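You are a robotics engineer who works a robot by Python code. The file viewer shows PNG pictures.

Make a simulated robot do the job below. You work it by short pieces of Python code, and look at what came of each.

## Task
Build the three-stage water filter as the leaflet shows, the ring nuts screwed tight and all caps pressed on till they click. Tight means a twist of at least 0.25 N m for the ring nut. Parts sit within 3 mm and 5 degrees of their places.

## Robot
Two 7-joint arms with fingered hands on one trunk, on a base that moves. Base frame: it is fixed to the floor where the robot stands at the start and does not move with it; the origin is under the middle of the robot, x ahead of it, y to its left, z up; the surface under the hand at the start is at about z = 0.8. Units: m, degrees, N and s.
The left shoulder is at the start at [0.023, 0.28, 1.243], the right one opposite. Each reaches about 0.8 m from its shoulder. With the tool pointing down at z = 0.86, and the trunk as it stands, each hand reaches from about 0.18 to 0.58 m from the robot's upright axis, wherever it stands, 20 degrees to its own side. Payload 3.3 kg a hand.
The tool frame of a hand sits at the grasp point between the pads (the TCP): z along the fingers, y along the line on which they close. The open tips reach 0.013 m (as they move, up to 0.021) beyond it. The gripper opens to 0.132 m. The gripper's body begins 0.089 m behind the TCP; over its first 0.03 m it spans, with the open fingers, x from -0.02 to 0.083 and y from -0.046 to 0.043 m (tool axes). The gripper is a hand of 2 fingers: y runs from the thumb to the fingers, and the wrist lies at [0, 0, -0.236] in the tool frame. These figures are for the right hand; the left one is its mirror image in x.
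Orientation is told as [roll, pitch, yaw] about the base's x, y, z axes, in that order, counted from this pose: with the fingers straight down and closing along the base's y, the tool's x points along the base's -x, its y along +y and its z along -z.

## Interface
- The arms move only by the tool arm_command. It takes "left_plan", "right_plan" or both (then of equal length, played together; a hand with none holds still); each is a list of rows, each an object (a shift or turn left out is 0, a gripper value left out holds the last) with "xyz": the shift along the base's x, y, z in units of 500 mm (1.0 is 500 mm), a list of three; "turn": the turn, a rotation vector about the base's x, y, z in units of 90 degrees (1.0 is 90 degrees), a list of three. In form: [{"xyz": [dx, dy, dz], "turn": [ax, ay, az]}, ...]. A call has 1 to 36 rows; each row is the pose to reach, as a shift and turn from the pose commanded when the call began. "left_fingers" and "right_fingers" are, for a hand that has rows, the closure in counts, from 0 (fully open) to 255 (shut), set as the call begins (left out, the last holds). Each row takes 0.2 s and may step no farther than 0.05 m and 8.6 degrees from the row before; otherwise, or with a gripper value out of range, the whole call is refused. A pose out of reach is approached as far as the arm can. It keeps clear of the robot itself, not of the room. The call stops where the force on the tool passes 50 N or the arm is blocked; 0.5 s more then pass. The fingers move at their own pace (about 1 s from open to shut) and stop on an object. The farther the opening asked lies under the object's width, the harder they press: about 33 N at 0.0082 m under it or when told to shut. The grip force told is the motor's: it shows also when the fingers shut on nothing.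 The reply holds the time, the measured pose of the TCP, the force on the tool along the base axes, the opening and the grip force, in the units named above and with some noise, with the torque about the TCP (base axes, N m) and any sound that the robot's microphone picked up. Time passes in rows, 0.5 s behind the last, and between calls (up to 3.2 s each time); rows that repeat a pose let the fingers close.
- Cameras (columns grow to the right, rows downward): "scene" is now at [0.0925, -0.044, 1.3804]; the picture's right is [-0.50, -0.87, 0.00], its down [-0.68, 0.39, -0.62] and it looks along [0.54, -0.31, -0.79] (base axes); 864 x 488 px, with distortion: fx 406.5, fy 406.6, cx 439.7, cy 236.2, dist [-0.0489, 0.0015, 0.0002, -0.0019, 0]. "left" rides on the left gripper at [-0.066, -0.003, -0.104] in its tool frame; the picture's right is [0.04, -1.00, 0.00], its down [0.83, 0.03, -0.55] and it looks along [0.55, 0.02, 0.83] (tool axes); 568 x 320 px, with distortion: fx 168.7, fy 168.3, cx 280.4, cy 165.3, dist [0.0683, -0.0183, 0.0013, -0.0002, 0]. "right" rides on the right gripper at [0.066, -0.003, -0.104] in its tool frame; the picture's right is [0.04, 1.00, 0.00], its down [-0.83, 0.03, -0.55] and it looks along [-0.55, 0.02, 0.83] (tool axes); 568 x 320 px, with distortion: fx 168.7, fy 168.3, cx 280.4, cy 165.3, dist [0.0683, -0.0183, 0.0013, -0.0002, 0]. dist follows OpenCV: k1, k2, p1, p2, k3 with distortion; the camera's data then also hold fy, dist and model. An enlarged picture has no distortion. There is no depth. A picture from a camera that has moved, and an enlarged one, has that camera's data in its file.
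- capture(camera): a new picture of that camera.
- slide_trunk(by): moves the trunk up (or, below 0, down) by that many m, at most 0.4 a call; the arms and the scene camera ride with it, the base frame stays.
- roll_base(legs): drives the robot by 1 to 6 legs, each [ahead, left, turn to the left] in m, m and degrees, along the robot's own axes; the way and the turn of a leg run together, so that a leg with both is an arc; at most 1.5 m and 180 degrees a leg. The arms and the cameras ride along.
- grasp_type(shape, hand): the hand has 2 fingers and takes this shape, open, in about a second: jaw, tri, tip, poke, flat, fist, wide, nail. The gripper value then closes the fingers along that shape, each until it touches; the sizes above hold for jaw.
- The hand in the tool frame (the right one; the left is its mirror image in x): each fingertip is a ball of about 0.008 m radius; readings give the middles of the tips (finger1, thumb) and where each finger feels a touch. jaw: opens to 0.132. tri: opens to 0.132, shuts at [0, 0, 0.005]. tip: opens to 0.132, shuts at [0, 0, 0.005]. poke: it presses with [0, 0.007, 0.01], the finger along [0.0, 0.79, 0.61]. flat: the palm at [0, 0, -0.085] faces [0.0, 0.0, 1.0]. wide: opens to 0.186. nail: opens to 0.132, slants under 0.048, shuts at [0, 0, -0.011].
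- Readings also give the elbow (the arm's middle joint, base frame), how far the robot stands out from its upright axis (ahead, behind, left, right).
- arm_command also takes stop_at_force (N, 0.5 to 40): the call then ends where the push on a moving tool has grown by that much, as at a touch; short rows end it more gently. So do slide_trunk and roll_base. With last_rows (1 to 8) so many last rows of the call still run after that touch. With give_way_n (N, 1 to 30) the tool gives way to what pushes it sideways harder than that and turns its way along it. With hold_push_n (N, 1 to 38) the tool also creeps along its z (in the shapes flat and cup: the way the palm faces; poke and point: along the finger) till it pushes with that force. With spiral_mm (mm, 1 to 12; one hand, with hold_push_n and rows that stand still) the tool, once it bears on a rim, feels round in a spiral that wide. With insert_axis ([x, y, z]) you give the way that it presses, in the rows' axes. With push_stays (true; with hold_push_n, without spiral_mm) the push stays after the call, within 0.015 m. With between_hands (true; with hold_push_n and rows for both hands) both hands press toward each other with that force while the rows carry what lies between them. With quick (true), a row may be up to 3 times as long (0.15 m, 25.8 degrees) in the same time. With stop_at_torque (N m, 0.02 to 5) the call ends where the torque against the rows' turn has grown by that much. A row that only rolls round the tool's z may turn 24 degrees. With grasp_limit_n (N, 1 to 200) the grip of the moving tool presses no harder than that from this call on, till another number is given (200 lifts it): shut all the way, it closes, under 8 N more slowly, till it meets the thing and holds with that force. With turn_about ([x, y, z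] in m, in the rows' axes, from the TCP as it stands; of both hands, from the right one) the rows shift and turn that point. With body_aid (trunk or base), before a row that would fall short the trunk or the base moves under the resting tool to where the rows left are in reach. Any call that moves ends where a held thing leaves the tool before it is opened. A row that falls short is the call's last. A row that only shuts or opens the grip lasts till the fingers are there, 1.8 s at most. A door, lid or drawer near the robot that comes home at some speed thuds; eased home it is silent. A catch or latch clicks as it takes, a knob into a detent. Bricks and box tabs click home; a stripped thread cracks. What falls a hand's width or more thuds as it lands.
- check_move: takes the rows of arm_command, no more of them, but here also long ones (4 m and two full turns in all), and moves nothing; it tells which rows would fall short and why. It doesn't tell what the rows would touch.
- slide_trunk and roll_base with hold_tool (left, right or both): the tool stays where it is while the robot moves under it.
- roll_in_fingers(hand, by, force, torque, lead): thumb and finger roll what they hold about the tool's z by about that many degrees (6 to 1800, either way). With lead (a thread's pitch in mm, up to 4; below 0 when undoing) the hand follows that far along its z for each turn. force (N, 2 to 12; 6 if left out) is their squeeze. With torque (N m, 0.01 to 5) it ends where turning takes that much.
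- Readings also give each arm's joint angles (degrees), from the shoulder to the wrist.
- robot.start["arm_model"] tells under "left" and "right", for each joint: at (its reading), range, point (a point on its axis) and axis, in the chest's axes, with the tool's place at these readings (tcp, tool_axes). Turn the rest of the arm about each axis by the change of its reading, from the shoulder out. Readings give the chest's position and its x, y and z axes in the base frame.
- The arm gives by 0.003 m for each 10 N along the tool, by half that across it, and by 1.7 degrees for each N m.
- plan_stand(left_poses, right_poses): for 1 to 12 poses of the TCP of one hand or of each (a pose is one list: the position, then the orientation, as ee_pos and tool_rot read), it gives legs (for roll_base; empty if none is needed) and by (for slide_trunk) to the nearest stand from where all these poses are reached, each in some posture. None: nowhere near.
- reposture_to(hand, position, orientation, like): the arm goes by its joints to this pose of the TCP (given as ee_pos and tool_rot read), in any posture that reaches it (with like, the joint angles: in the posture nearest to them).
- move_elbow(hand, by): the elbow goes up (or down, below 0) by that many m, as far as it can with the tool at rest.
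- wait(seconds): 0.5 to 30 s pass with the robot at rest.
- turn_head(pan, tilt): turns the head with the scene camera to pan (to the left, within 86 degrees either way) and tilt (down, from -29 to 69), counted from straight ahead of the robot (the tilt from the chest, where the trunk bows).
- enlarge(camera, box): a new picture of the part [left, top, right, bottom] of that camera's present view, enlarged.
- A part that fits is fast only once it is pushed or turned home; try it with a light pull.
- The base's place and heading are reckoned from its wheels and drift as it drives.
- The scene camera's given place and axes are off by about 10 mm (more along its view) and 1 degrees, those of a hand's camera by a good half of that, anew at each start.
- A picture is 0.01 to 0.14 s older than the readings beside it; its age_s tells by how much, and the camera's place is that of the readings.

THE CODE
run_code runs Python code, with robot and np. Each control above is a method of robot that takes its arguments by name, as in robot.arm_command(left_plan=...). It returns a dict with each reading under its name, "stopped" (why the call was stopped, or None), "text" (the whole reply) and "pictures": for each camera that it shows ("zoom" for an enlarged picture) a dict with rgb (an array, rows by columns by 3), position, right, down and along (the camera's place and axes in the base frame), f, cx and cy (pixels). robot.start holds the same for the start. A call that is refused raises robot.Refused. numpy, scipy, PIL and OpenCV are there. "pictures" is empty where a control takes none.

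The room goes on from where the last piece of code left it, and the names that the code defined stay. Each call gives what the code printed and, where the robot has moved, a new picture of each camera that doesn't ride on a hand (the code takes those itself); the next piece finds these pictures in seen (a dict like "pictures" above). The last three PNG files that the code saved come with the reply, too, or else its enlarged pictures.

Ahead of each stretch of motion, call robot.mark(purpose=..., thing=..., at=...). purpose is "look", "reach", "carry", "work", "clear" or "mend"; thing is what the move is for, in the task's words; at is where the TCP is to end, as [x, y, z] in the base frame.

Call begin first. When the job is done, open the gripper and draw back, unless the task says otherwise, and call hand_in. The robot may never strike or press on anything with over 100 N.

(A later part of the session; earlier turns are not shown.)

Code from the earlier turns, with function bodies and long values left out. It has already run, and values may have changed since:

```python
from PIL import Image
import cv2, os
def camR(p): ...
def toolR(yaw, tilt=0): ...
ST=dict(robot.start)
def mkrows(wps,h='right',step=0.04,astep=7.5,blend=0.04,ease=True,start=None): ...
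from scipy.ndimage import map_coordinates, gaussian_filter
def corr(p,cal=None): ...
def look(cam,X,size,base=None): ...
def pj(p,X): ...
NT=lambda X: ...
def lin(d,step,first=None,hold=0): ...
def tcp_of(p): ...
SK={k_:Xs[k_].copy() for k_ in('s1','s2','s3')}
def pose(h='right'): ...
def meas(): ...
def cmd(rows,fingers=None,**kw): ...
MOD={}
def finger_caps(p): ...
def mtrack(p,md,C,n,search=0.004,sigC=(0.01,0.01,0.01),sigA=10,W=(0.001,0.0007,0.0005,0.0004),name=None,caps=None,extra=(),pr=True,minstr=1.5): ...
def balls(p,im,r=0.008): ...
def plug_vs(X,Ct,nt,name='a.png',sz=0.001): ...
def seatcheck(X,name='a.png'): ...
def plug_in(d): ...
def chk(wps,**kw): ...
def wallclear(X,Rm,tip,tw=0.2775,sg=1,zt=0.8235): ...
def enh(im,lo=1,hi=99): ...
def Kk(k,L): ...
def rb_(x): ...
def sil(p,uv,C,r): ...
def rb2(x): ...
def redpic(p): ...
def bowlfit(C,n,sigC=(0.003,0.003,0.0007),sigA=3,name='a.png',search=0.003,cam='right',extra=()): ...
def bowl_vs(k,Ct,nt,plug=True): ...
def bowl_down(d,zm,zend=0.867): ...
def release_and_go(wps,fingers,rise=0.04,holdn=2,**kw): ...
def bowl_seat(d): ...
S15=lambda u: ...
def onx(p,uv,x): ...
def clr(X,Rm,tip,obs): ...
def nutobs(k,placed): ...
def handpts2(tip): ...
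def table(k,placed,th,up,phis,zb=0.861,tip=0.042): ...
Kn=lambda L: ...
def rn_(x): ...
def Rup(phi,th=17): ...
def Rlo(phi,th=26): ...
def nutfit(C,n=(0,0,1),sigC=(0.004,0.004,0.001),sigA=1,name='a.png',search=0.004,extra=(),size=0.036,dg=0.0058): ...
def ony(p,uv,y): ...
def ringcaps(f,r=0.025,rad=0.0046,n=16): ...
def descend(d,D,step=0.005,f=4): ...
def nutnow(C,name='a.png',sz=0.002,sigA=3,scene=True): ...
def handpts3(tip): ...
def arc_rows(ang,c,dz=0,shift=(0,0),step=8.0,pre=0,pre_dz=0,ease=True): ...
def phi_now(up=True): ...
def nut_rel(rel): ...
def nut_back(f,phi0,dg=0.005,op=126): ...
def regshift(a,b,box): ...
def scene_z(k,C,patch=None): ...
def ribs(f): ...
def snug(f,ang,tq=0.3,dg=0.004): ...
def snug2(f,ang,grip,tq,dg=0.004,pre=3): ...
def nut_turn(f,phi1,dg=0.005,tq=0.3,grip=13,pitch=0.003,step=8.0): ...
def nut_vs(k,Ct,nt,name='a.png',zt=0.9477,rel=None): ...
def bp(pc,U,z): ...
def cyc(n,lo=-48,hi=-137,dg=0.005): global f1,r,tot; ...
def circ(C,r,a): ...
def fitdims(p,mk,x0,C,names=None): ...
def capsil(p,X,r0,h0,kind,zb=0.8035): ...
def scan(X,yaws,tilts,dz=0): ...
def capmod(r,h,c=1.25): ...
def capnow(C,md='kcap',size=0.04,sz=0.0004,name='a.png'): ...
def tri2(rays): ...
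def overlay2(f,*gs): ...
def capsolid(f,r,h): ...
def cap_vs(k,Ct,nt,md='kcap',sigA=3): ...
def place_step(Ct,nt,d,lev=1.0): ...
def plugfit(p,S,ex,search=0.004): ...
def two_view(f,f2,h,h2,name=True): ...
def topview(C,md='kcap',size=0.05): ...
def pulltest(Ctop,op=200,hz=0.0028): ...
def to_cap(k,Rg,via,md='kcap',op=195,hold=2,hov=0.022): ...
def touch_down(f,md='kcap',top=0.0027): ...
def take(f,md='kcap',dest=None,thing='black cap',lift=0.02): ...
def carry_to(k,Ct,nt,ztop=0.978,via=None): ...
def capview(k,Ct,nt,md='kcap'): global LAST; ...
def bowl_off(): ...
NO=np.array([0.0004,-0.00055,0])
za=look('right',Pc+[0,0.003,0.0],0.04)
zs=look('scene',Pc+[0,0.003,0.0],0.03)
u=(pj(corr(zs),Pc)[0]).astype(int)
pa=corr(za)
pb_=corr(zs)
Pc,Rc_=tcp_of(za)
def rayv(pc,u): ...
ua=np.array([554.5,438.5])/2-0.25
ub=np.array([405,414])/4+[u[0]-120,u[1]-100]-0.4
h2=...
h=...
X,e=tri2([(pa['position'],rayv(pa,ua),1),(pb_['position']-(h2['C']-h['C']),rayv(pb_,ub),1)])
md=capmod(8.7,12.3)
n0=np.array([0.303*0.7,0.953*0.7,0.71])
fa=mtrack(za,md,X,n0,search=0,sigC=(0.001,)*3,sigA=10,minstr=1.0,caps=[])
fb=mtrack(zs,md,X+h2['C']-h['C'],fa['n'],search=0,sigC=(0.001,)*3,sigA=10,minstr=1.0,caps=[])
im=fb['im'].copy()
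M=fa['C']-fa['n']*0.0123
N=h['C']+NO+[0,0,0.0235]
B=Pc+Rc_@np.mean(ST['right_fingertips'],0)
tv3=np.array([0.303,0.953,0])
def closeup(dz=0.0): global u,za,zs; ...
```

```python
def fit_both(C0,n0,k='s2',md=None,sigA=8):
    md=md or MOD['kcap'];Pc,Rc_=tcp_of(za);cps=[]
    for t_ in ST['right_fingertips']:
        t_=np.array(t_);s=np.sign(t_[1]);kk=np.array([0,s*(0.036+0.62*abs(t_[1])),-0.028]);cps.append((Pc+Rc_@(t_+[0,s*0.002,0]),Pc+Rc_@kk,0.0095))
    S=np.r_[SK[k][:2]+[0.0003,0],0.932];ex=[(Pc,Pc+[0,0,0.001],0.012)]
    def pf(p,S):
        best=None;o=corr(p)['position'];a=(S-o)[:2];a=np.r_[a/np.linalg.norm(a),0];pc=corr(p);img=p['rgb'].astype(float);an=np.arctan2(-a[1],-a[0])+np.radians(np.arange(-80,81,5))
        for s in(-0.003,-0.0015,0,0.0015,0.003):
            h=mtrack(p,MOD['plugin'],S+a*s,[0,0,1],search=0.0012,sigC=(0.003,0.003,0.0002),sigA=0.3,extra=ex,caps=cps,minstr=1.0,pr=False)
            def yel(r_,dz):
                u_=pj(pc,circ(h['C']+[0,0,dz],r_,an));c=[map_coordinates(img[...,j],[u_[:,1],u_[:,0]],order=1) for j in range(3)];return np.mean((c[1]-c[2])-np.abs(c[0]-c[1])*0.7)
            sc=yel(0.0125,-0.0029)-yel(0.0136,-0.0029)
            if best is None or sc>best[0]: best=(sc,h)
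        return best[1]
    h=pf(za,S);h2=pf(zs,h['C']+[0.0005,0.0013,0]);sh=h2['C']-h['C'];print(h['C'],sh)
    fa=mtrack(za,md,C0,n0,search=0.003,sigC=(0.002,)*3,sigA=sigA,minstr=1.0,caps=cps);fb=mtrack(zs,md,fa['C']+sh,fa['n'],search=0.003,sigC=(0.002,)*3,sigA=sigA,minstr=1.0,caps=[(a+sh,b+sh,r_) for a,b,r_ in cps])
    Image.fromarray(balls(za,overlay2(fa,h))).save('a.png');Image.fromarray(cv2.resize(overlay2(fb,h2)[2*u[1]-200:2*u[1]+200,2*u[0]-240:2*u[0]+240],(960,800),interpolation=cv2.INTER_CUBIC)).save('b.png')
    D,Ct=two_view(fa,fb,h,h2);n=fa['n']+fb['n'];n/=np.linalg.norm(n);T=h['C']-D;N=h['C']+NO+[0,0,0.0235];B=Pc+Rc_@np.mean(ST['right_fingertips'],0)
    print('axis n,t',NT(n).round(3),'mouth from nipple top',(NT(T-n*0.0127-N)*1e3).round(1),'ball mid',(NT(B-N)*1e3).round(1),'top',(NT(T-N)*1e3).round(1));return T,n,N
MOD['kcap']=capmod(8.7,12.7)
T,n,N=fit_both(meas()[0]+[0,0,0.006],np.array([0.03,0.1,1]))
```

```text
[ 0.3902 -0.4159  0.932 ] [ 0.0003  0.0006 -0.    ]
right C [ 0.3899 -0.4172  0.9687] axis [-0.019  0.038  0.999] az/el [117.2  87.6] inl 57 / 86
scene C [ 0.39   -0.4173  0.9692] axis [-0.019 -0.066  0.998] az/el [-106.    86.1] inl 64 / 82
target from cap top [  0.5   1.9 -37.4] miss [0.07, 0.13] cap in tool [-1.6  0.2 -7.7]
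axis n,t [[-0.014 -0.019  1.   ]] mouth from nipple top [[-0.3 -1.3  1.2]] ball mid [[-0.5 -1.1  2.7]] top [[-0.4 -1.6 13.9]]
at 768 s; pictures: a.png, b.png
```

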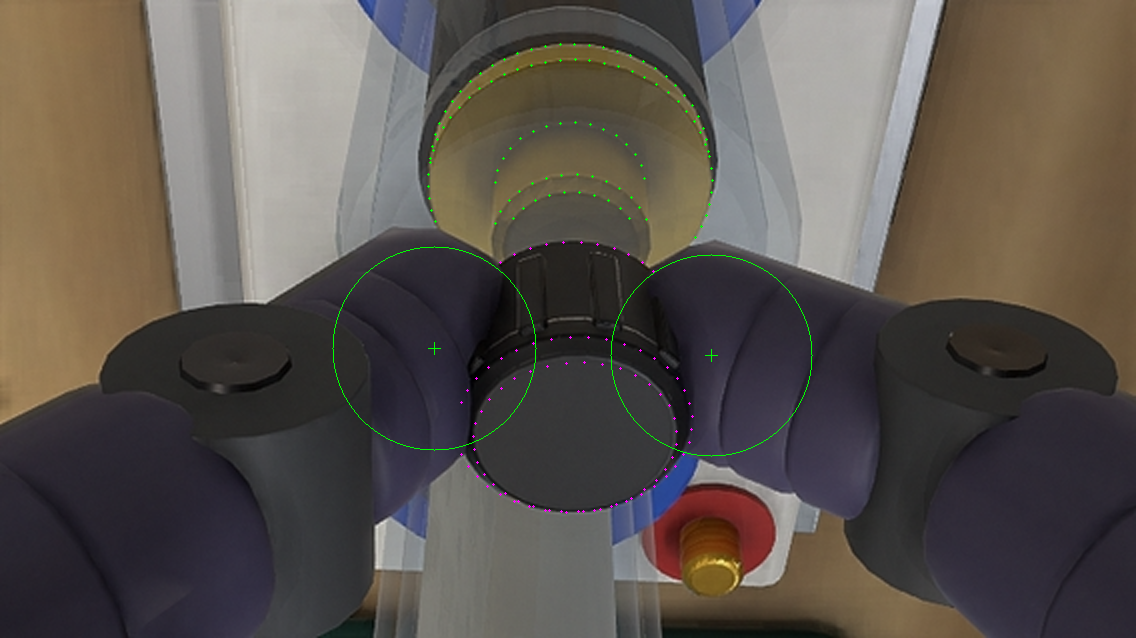

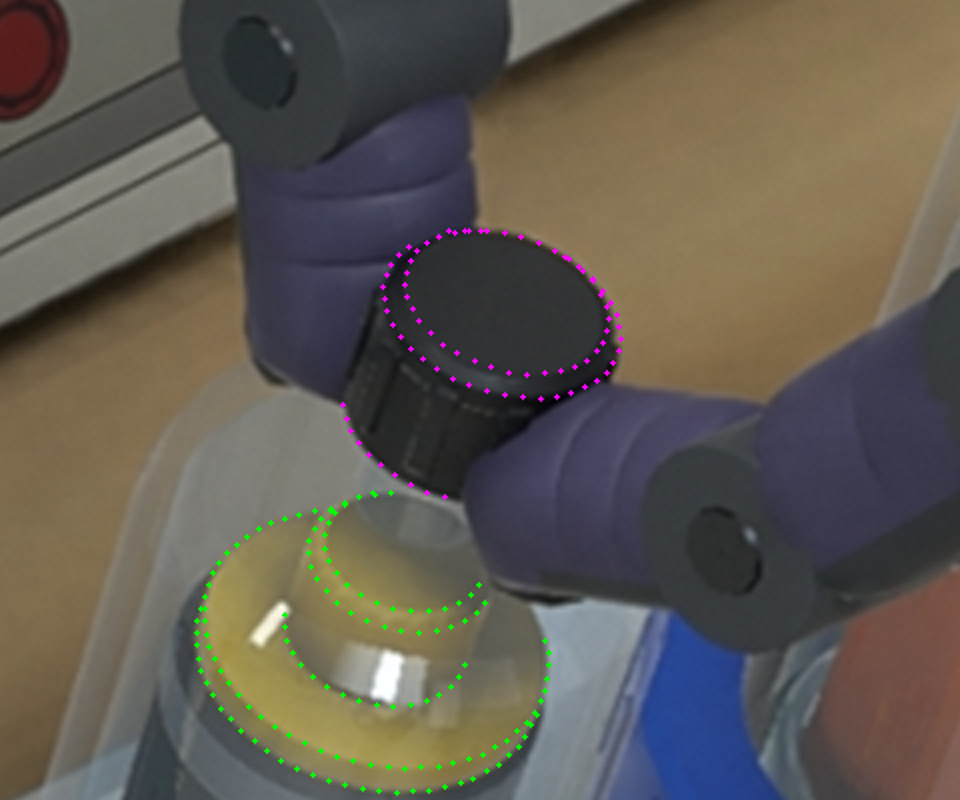

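```python
nv3=np.array([0.953,-0.303,0])
r=cmd(lin(tv3*0.001+nv3*0.0003+[0,0,0.001],0.0008,hold=1),stop_at_force=9)
closeup();T,n,N=fit_both(meas()[0]+[0,0,0.006],np.array([0.0,0.0,1]))
```

```text
t 772.6  | ee_pos=[0.3899, -0.4175, 0.9626] tool_rot=[-0.7, -7.6, 72.3] wrist_force=[-1.2, -0.6, 4.7] wrist_torque=[0.02, 0.04, 0.03] finger_gap=0.0123 finger_force=7.0 fingertips=[[-0.0008, 0.0112, 0.0037], [0.0004, -0.0112, 0.0042]] joint angles=[93.9, 77.4, -112.2, 90.5, -67.9, 7.5, -70.0]
[ 0.3891 -0.4164  0.932 ] [ 0.0015  0.0011 -0.    ]
right C [ 0.3883 -0.4169  0.9697] axis [-0.019 -0.023  1.   ] az/el [-129.5   88.3] inl 69 / 87
scene C [ 0.3904 -0.4164  0.9704] axis [-0.019 -0.072  0.997] az/el [-104.7   85.7] inl 63 / 84
target from cap top [  0.7   1.  -38.5] miss [0.25, 0.49] cap in tool [-1.4 -0.1 -7.3]
axis n,t [[-0.004 -0.051  0.999]] mouth from nipple top [[-0.9 -0.1  2.3]] ball mid [[-0.9 -0.5  3.6]] top [[-0.9 -0.8 15. ]]
at 778 s; pictures: scene, a.png, b.png
```

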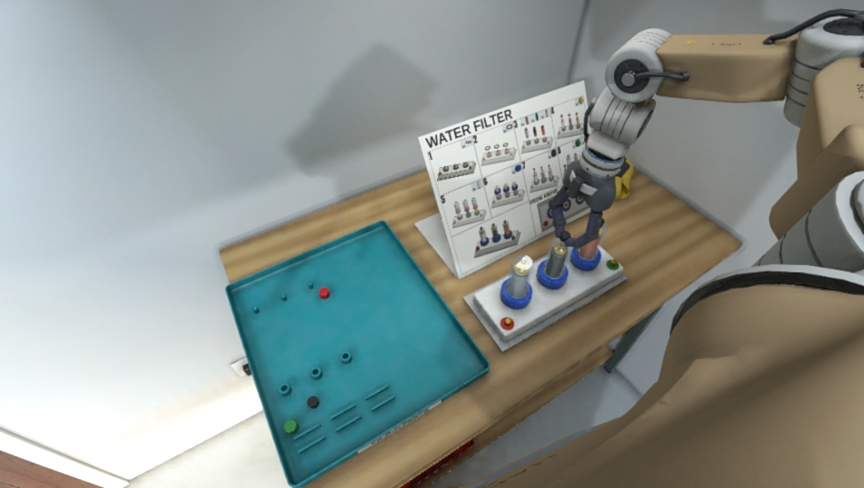

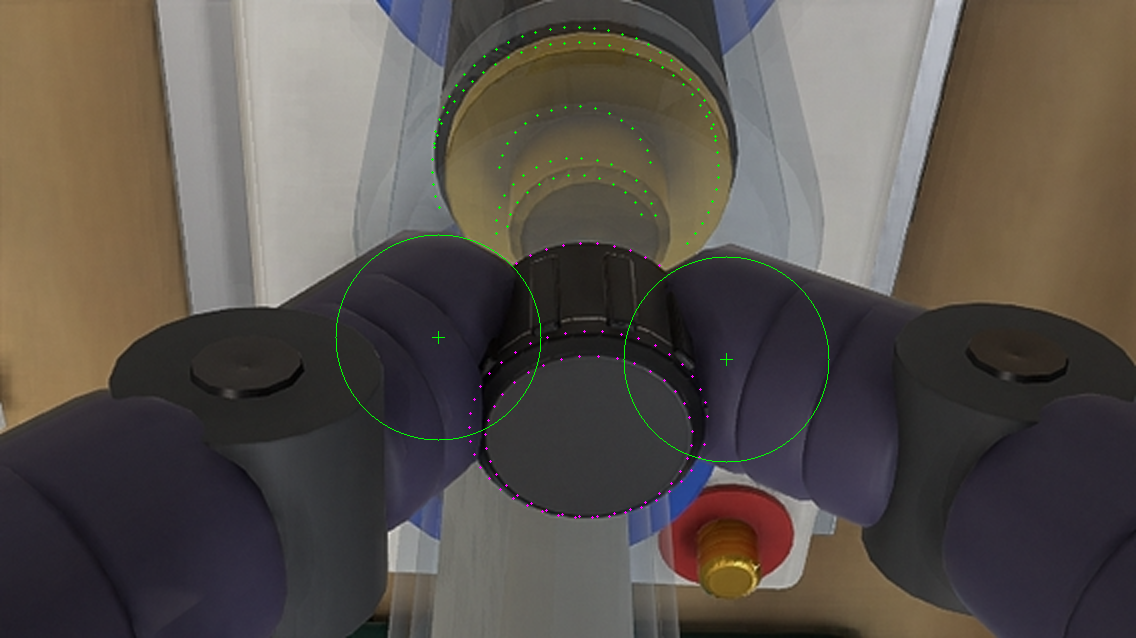

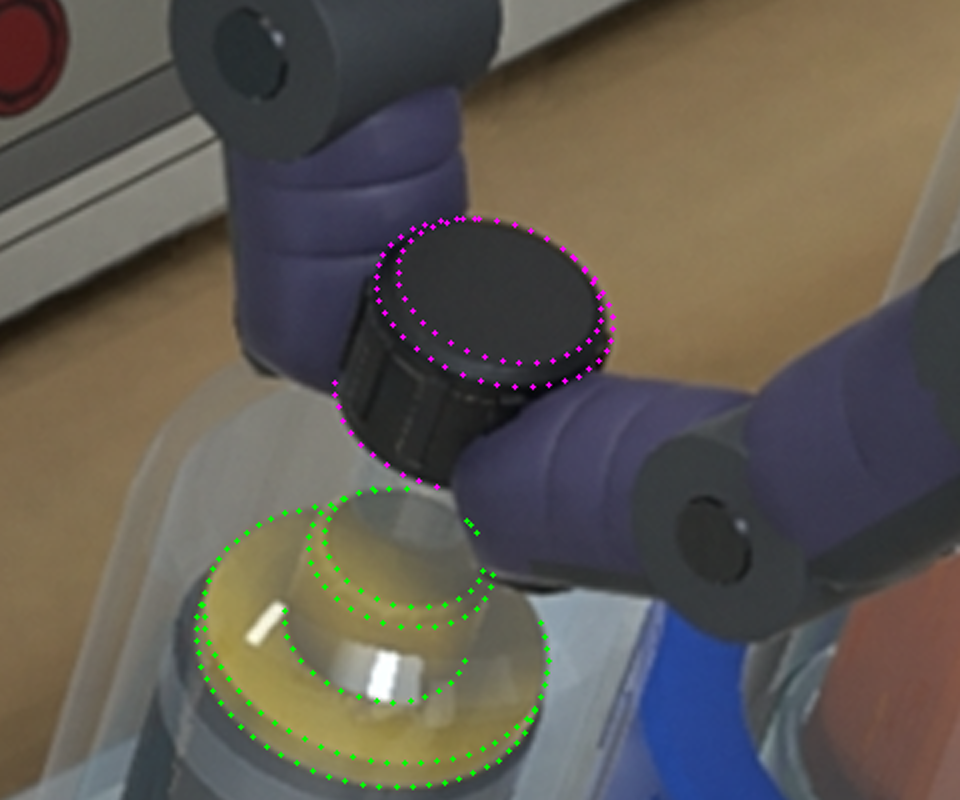

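```python
r=cmd([{'xyz':(tv3*0.0003/0.5).tolist()}]*2,216)
closeup();T,n,N=fit_both(np.r_[N[:2],0.963],np.array([0.0,0.0,1]))
```

```text
t 783.7  | ee_pos=[0.3918, -0.4183, 0.9621] tool_rot=[-0.7, -7.6, 72.3] wrist_force=[-0.7, 0.5, 1.5] wrist_torque=[0.02, 0.01, -0.01] finger_gap=0.0216 finger_force=0.0 fingertips=[[-0.0006, 0.0197, 0.0055], [0.0007, -0.018, 0.0046]] joint angles=[93.7, 77.2, -112.2, 90.5, -67.8, 7.5, -69.7]
[ 0.3902 -0.4158  0.9321] [ 0.0002  0.0008 -0.    ]
right C [ 0.3929 -0.416   0.9644] axis [ 0.05  -0.025  0.998] az/el [-26.6  86.8] inl 45 / 98
scene C [ 0.3924 -0.4165  0.9653] axis [ 0.089 -0.114  0.99 ] az/el [-52.   81.7] inl 59 / 94
target from cap top [ -2.3   1.3 -33.6] miss [0.17, 0.33] cap in tool [-1.  -1.3 -3.2]
axis n,t [[ 0.087 -0.045  0.995]] mouth from nipple top [[ 0.9  0.5 -2.6]] ball mid [[-0.  -0.1  1.7]] top [[ 2.  -0.1 10.1]]
at 788 s; pictures: scene, a.png, b.png
```

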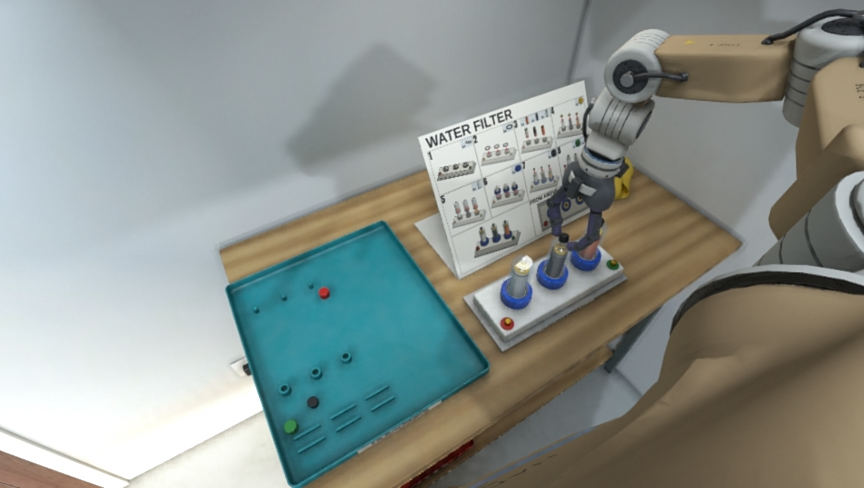

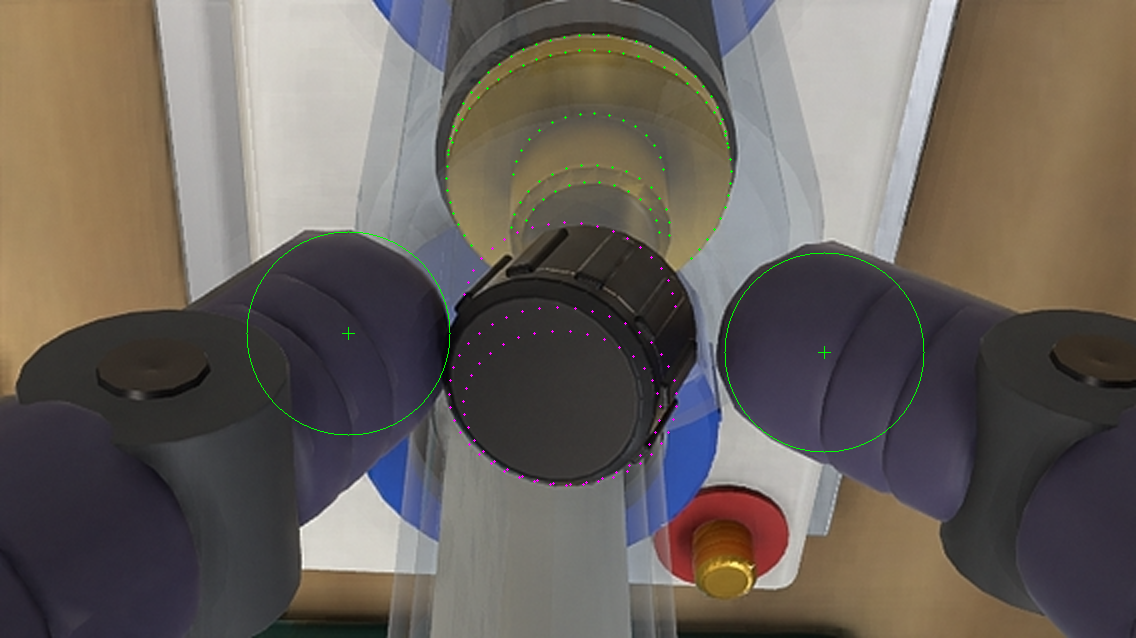

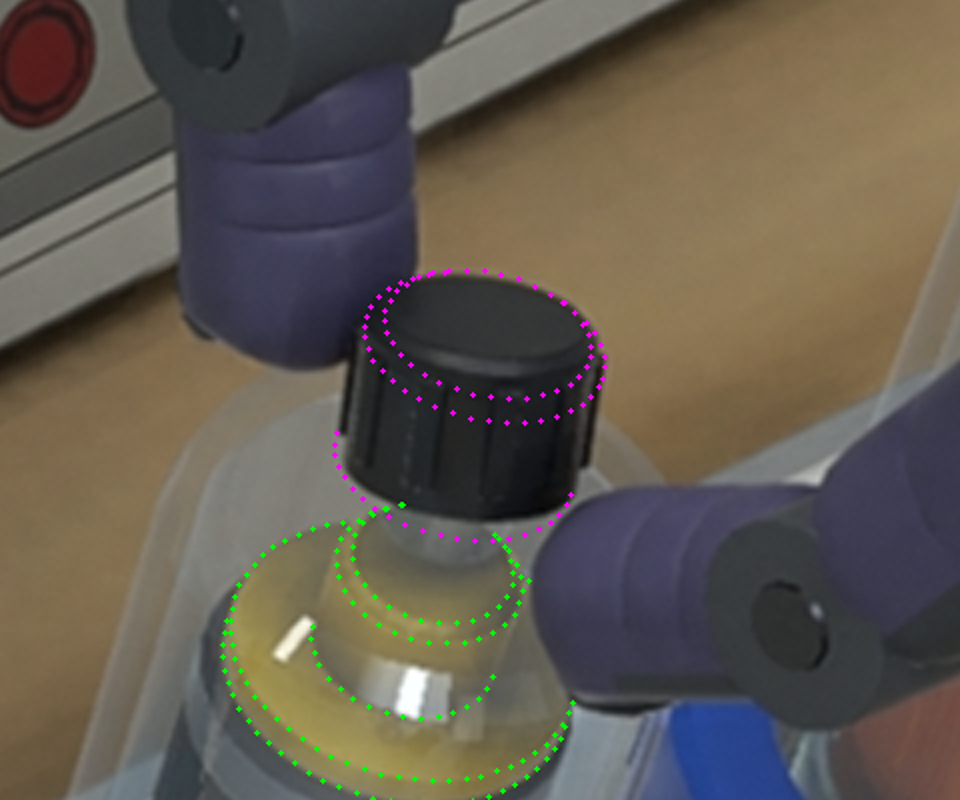

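```python
n0=nv3*0.26-tv3*0.17+[0,0,0.95]
T,n,N=fit_both(N+nv3*0.003-tv3*0.001+[0,0,0.0105],n0/np.linalg.norm(n0),sigA=15)
```

```text
[ 0.3902 -0.4158  0.9321] [ 0.0002  0.0008 -0.    ]
right C [ 0.3938 -0.4182  0.9644] axis [ 0.261 -0.289  0.921] az/el [-48.   67.1] inl 81 / 98
scene C [ 0.3937 -0.4183  0.9651] axis [ 0.25  -0.335  0.909] az/el [-53.2  65.3] inl 67 / 87
target from cap top [ -3.4   3.1 -33.2] miss [0.05, 0.1] cap in tool [ 0.4 -2.9 -3. ]
axis n,t [[ 0.338 -0.22   0.915]] mouth from nipple top [[-0.7  1.3 -1.9]] ball mid [[-0.  -0.1  1.7]] top [[ 3.6 -1.5  9.7]]
at 788 s; pictures: a.png, b.png
```

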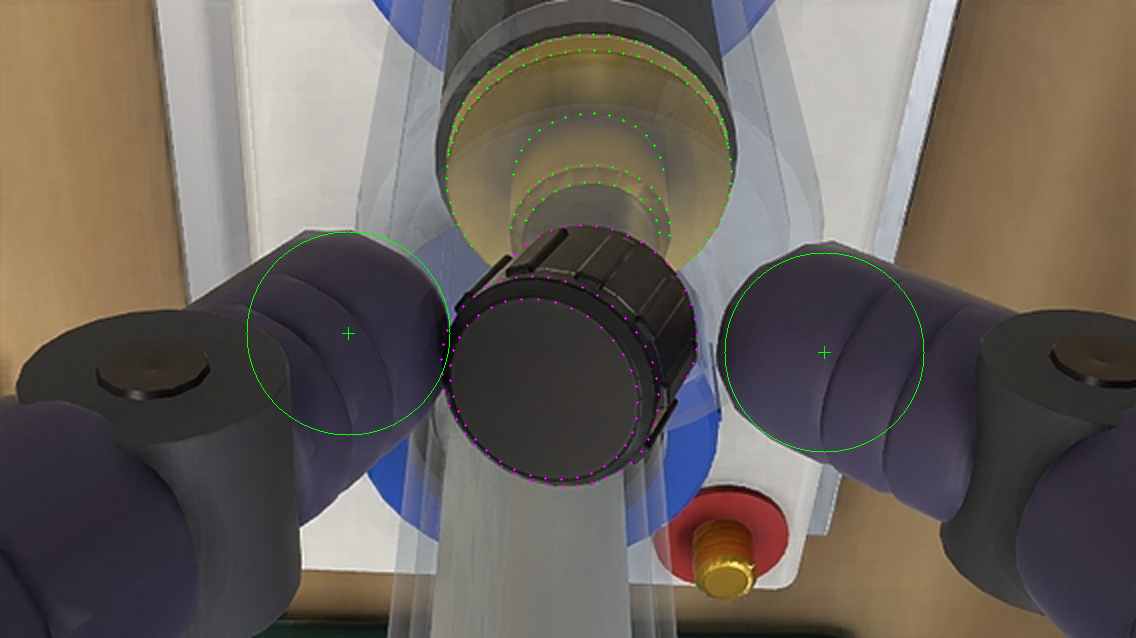

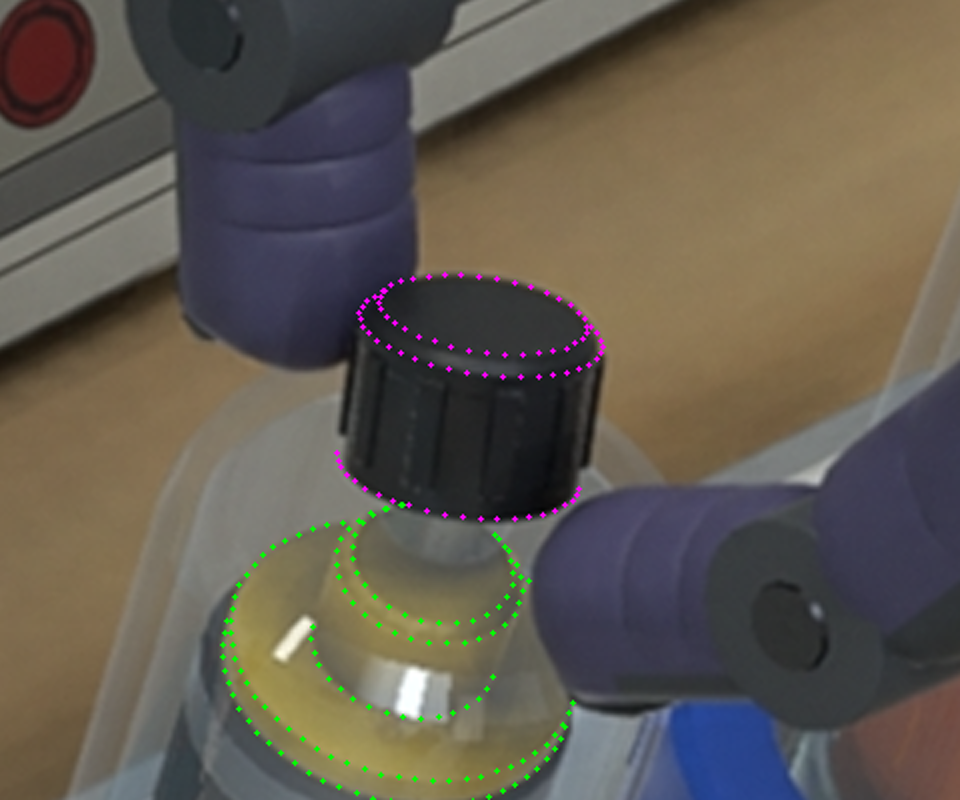

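```python
d1=np.array([0,0,0.0035])-nv3*0.0012+tv3*0.0005
r=cmd(lin(d1,0.001,hold=1),stop_at_force=5)
closeup();T,n,N=fit_both(N+nv3*0.001+[0,0,0.008],np.array([0.05,-0.1,1])/1.006,sigA=15)
```

```text
t 792.6  | ee_pos=[0.3897, -0.4167, 0.9645] tool_rot=[-0.9, -7.5, 72.5] wrist_force=[0.2, 0.2, 0.4] wrist_torque=[0.01, -0.01, -0.02] finger_gap=0.0206 finger_force=0.2 fingertips=[[-0.0001, 0.0182, 0.0053], [0.0007, -0.018, 0.0046]] joint angles=[94.2, 77.8, -111.8, 91.3, -68.5, 7.2, -69.6]
[ 0.3902 -0.4174  0.932 ] [0.0002 0.0023 0.    ]
right C [ 0.3913 -0.4172  0.9628] axis [ 0.029 -0.143  0.989] az/el [-78.5  81.6] inl 48 / 98
scene C [ 0.391  -0.4175  0.965 ] axis [ 0.014 -0.198  0.98 ] az/el [-85.8  78.5] inl 60 / 87
target from cap top [ -0.5   1.8 -33.6] miss [0.04, 0.07] cap in tool [ 0.9 -1.  -1.7]
axis n,t [[ 0.072 -0.156  0.985]] mouth from nipple top [[-0.4  0.8 -2.5]] ball mid [[-0.5  0.3  3.5]] top [[ 0.5 -1.2 10.1]]
at 793 s; pictures: scene, a.png, b.png
```

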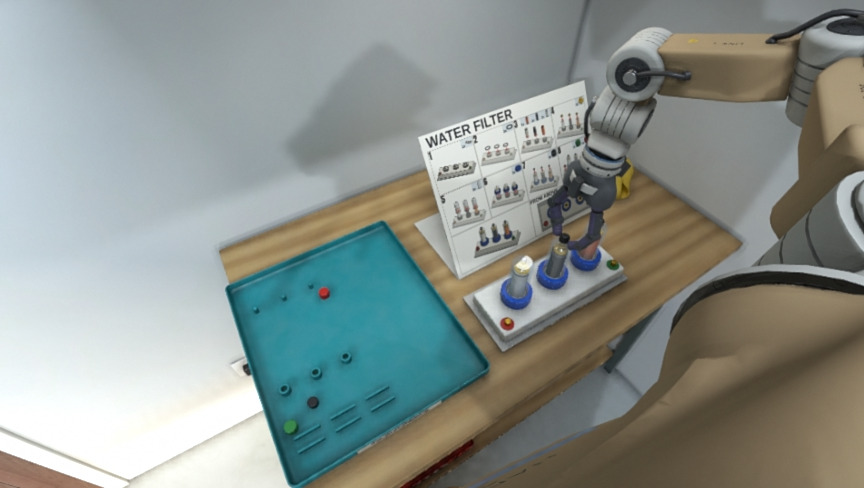

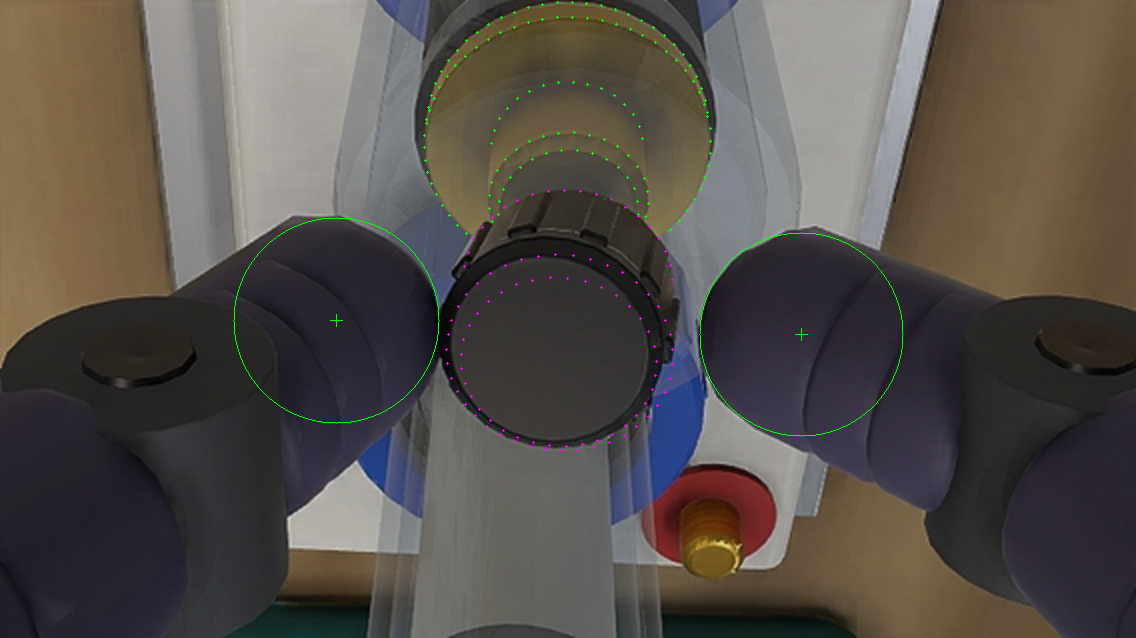

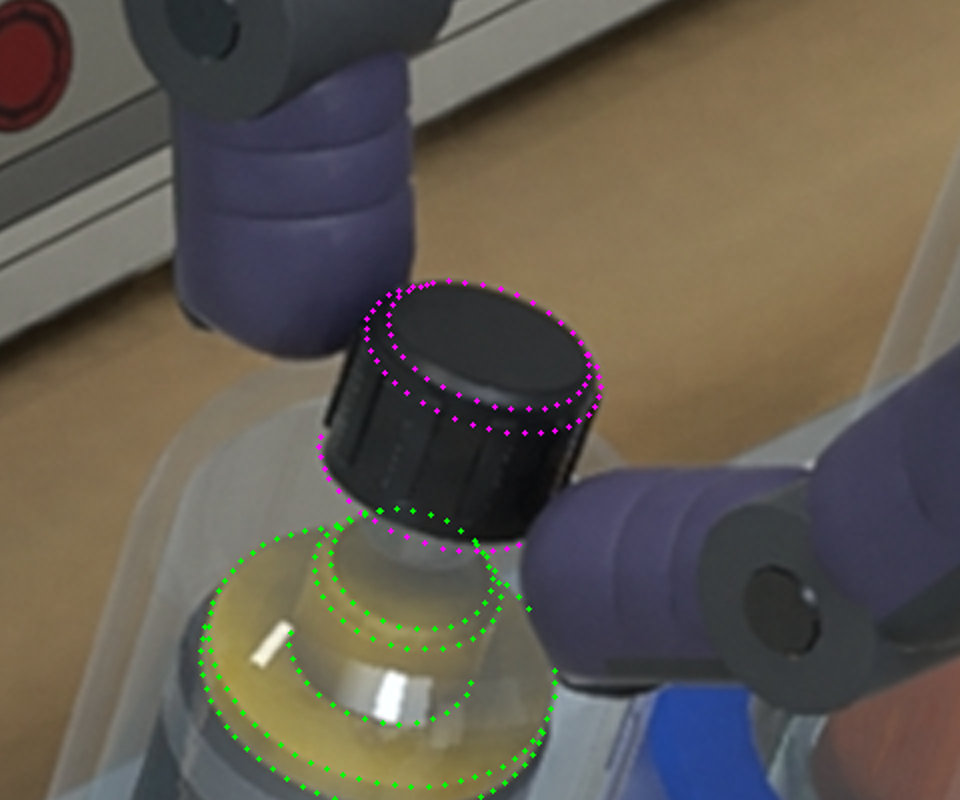

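```python
n0=nv3*0.13-tv3*0.29+[0,0,0.95]
T,n,N=fit_both(N+nv3*0.0013-tv3*0.0023+[0,0,0.010],n0/np.linalg.norm(n0),sigA=15)
Pc,Rc_=tcp_of(za);B=Pc+Rc_@np.array([0,-0.0002,0.0045]);G=T-n*0.0042;d1=G-B;d1n=NT(d1)[0];d1=nv3*(N-B)@nv3*0+nv3*((N-B)@nv3)+tv3*d1n[1]+[0,0,d1n[2]];print(NT(d1)*1e3)
assert np.linalg.norm(d1)<0.005
r=cmd(lin(d1,0.0015),stop_at_force=5)
r=cmd([{'xyz':[0,0,0]}]*4,255,grasp_limit_n=5)
closeup();T,n,N=fit_both(T-nv3*0.001,np.array([n@tv3*tv3[0],n@tv3*tv3[1],1]),sigA=15)
```

```text
[ 0.3902 -0.4174  0.932 ] [0.0002 0.0023 0.    ]
right C [ 0.3916 -0.4189  0.9632] axis [ 0.068 -0.277  0.958] az/el [-76.3  73.4] inl 91 / 97
scene C [ 0.3916 -0.4185  0.9649] axis [ 0.085 -0.331  0.94 ] az/el [-75.6  70. ] inl 72 / 84
target from cap top [ -1.    3.  -33.3] miss [0.02, 0.05] cap in tool [ 1.9 -1.9 -1.6]
axis n,t [[ 0.165 -0.267  0.95 ]] mouth from nipple top [[-0.7  1.2 -2.3]] ball mid [[-0.5  0.3  3.5]] top [[ 1.4 -2.2  9.8]]
[[ 0.2122 -1.5588  1.7895]]
t 793.4  | ee_pos=[0.3896, -0.4185, 0.9653] tool_rot=[-0.9, -7.7, 72.3] wrist_force=[-0.3, -1.3, 0.0] wrist_torque=[0.01, -0.01, 0.03] finger_gap=0.0206 finger_force=0.0 fingertips=[[-0.0001, 0.0182, 0.0053], [0.0007, -0.018, 0.0046]] joint angles=[94.4, 78.0, -111.7, 91.2, -68.8, 7.3, -69.9]
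t 794.9  | ee_pos=[0.3898, -0.4186, 0.9663] tool_rot=[-1.0, -7.6, 72.3] wrist_force=[0.0, 1.1, -0.1] mean force=[-0.04, -0.3, 0.14] wrist_torque=[0.01, -0.01, 0.01] finger_gap=0.013 finger_force=5.6 fingertips=[[0.001, 0.0135, 0.0054], [0.0005, -0.0138, 0.0049]] touch=[[-0.0015, 0.008, 0.0053], [-0.0028, -0.0075, 0.0046]] joint angles=[94.3, 77.9, -111.7, 91.0, -68.7, 7.4, -69.9]
[ 0.3886 -0.4164  0.932 ] [ 0.002   0.0011 -0.    ]
right C [ 0.3884 -0.4186  0.9648] axis [-0.028 -0.196  0.98 ] az/el [-98.1  78.6] inl 37 / 76
scene C [ 0.39   -0.4152  0.9626] axis [-0.141 -0.1    0.985] az/el [-144.7   80. ] inl 53 / 72
target from cap top [ -0.    0.4 -30.2] miss [0.26, 0.53] cap in tool [-1.8 -0.   3.5]
axis n,t [[-0.036 -0.167  0.985]] mouth from nipple top [[ 0.   2.2 -5.8]] ball mid [[-0.3 -2.3  4.7]] top [[-0.4  0.   6.7]]
at 795 s; pictures: scene, a.png, b.png
```

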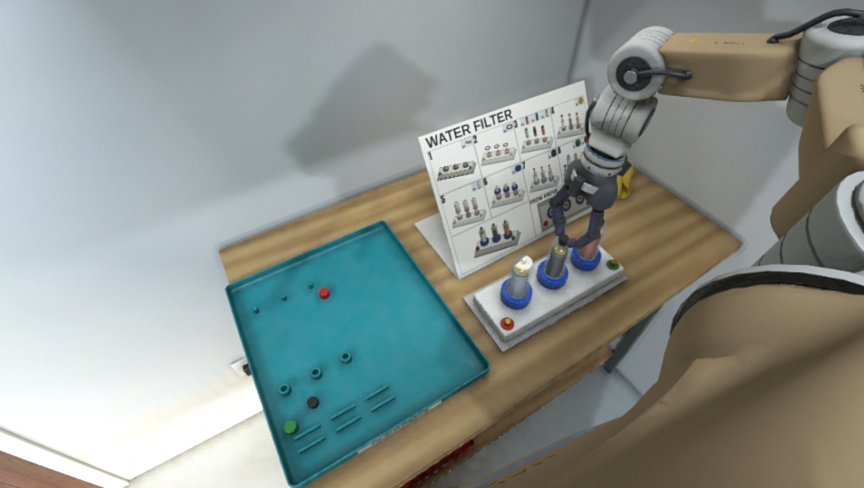

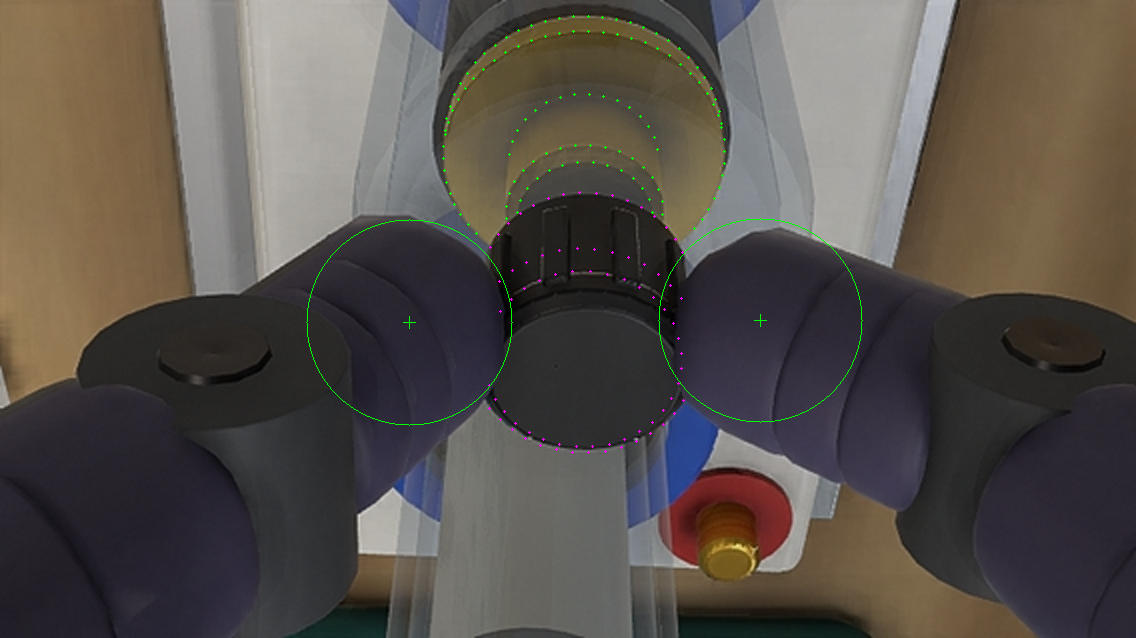

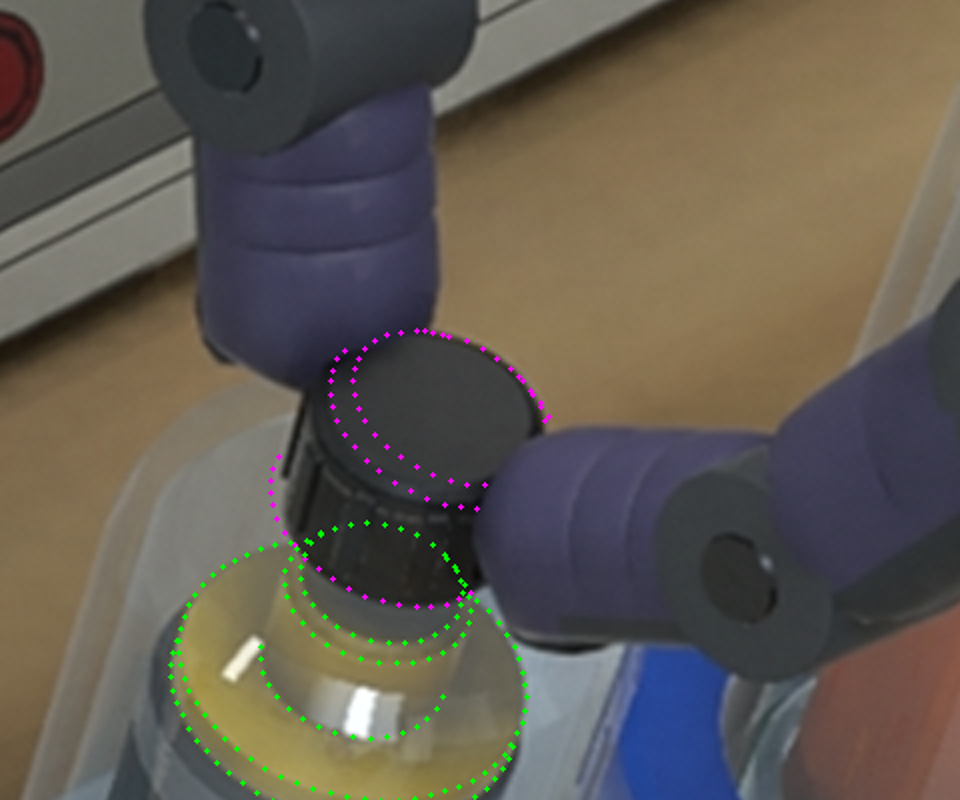

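```python
T,n,N=fit_both(N+[0,0.0003,0.0065],np.array([0.015,0.05,1]),sigA=10)
```

```text
[ 0.3886 -0.4164  0.932 ] [ 0.002   0.0011 -0.    ]
right C [ 0.3891 -0.415   0.9627] axis [0.011 0.067 0.998] az/el [80.6 86.1] inl 59 / 75
scene C [ 0.3909 -0.4143  0.9629] axis [0.045 0.017 0.999] az/el [20.7 87.2] inl 58 / 76
target from cap top [ -0.4  -1.1 -31. ] miss [0.04, 0.09] cap in tool [-3.4  0.1  2.9]
axis n,t [[0.014 0.048 0.999]] mouth from nipple top [[-0.7  1.  -5.2]] ball mid [[-0.3 -2.3  4.7]] top [[-0.5  1.6  7.5]]
at 795 s; pictures: a.png, b.png
```

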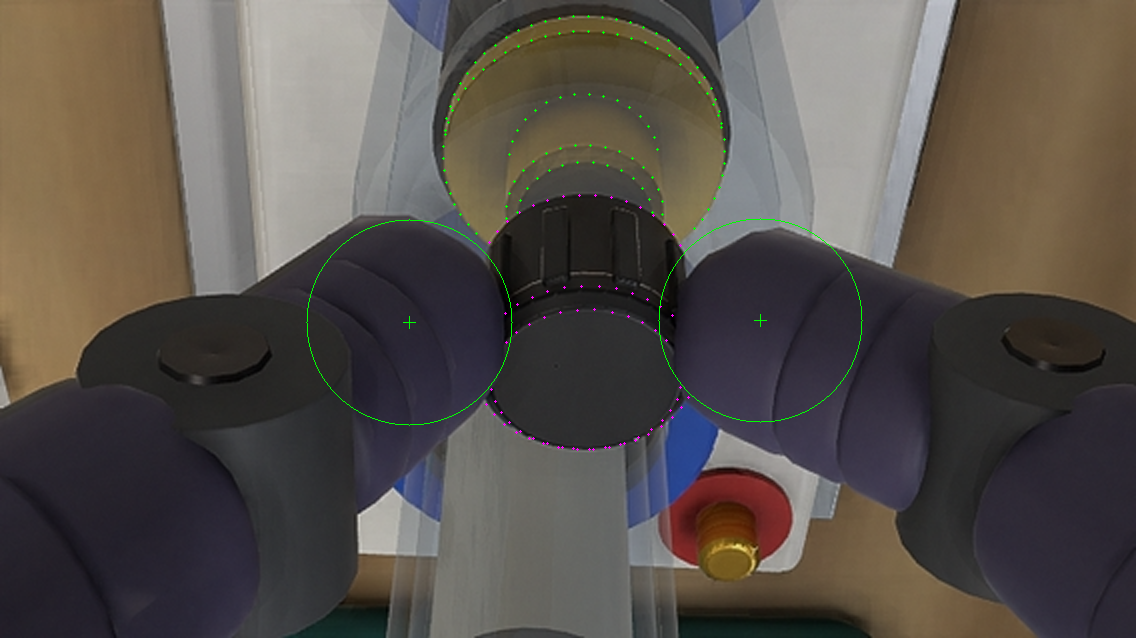

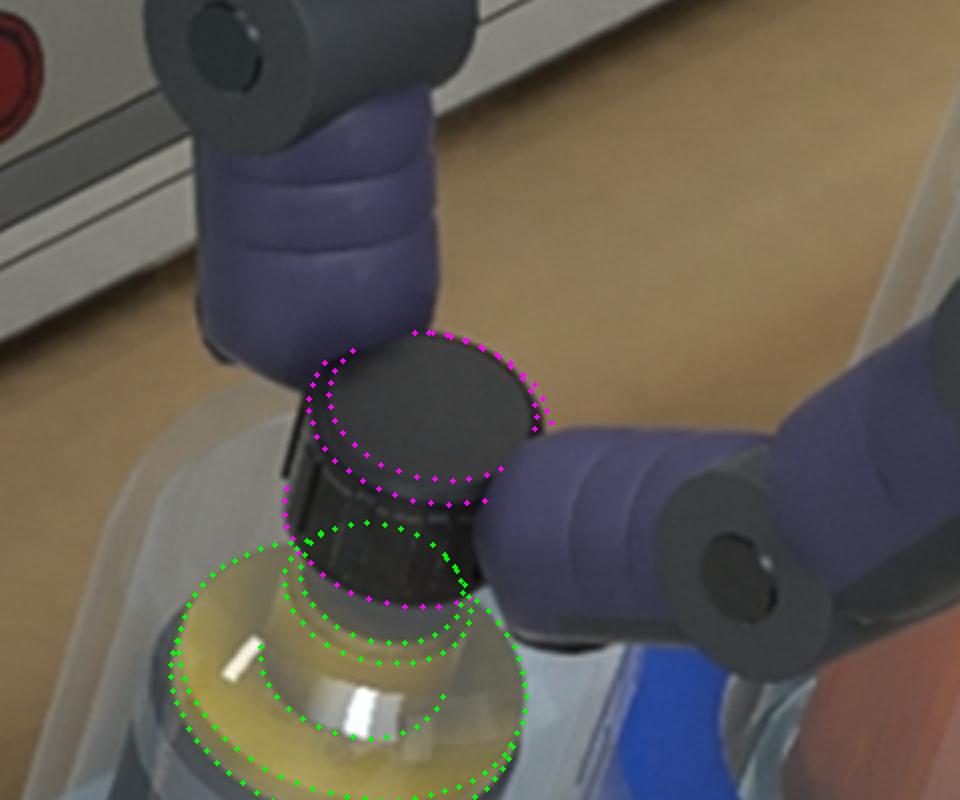

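```python
def over_top(Ctop,yaw=None,op=200,md='kcap'):
    p0,r0=pose();pm,rm=meas();yaw=np.degrees(np.arctan2(r0[1,1],r0[0,1]))-90 if yaw is None else yaw;Rv=toolR(yaw,0)
    Xp=np.array(Ctop)+[0,0,0.0185]+Rv[:,1]*0.0015
    cmd([{'xyz':[0,0,0]}]+mkrows([(np.r_[p0[:2],Xp[2]-0.004],None),(Xp,Rv)],step=0.008,astep=4,blend=0.004),op,grasp_limit_n=200)
    return topview(np.array(Ctop),md)
def press(f,D=0.014,F=18):
    Pc,Rc_=tcp_of(f['p']);d=np.clip((f['C']+Rc_[:,1]*0.0015-Pc)[:2],-0.003,0.003)*0.85
    rows=[{'xyz':(np.r_[d,0]/0.5).tolist()}]*2+[{'xyz':(np.r_[d,-z]/0.5).tolist()} for z in np.arange(0.002,D+1e-6,0.002)]
    r=cmd(rows,255,stop_at_force=F);return r
robot.mark(purpose='work',thing='black cap',at=[0.3905,-0.4163,0.974])
f=over_top(np.array([0.3905,-0.4163,0.9625]))
```

```text
t 797.0  | ee_pos=[0.3899, -0.4153, 0.9819] tool_rot=[-0.2, -0.2, 71.8] wrist_force=[0.5, 0.1, 0.1] wrist_torque=[-0.04, -0.02, 0.0] finger_gap=0.0279 finger_force=0.1 fingertips=[[0.0001, 0.0215, 0.0041], [-0.0005, -0.0229, 0.0053]] joint angles=[96.8, 75.6, -110.3, 97.4, -75.8, -0.1, -61.2]
right C [ 0.3893 -0.4155  0.9622] axis [0.004 0.005 1.   ] az/el [51.4 89.7] inl 56 / 98
cap top from TCP [  1.   -0.5 -18.7]
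at 797 s; pictures: scene, a.png, b.png
```

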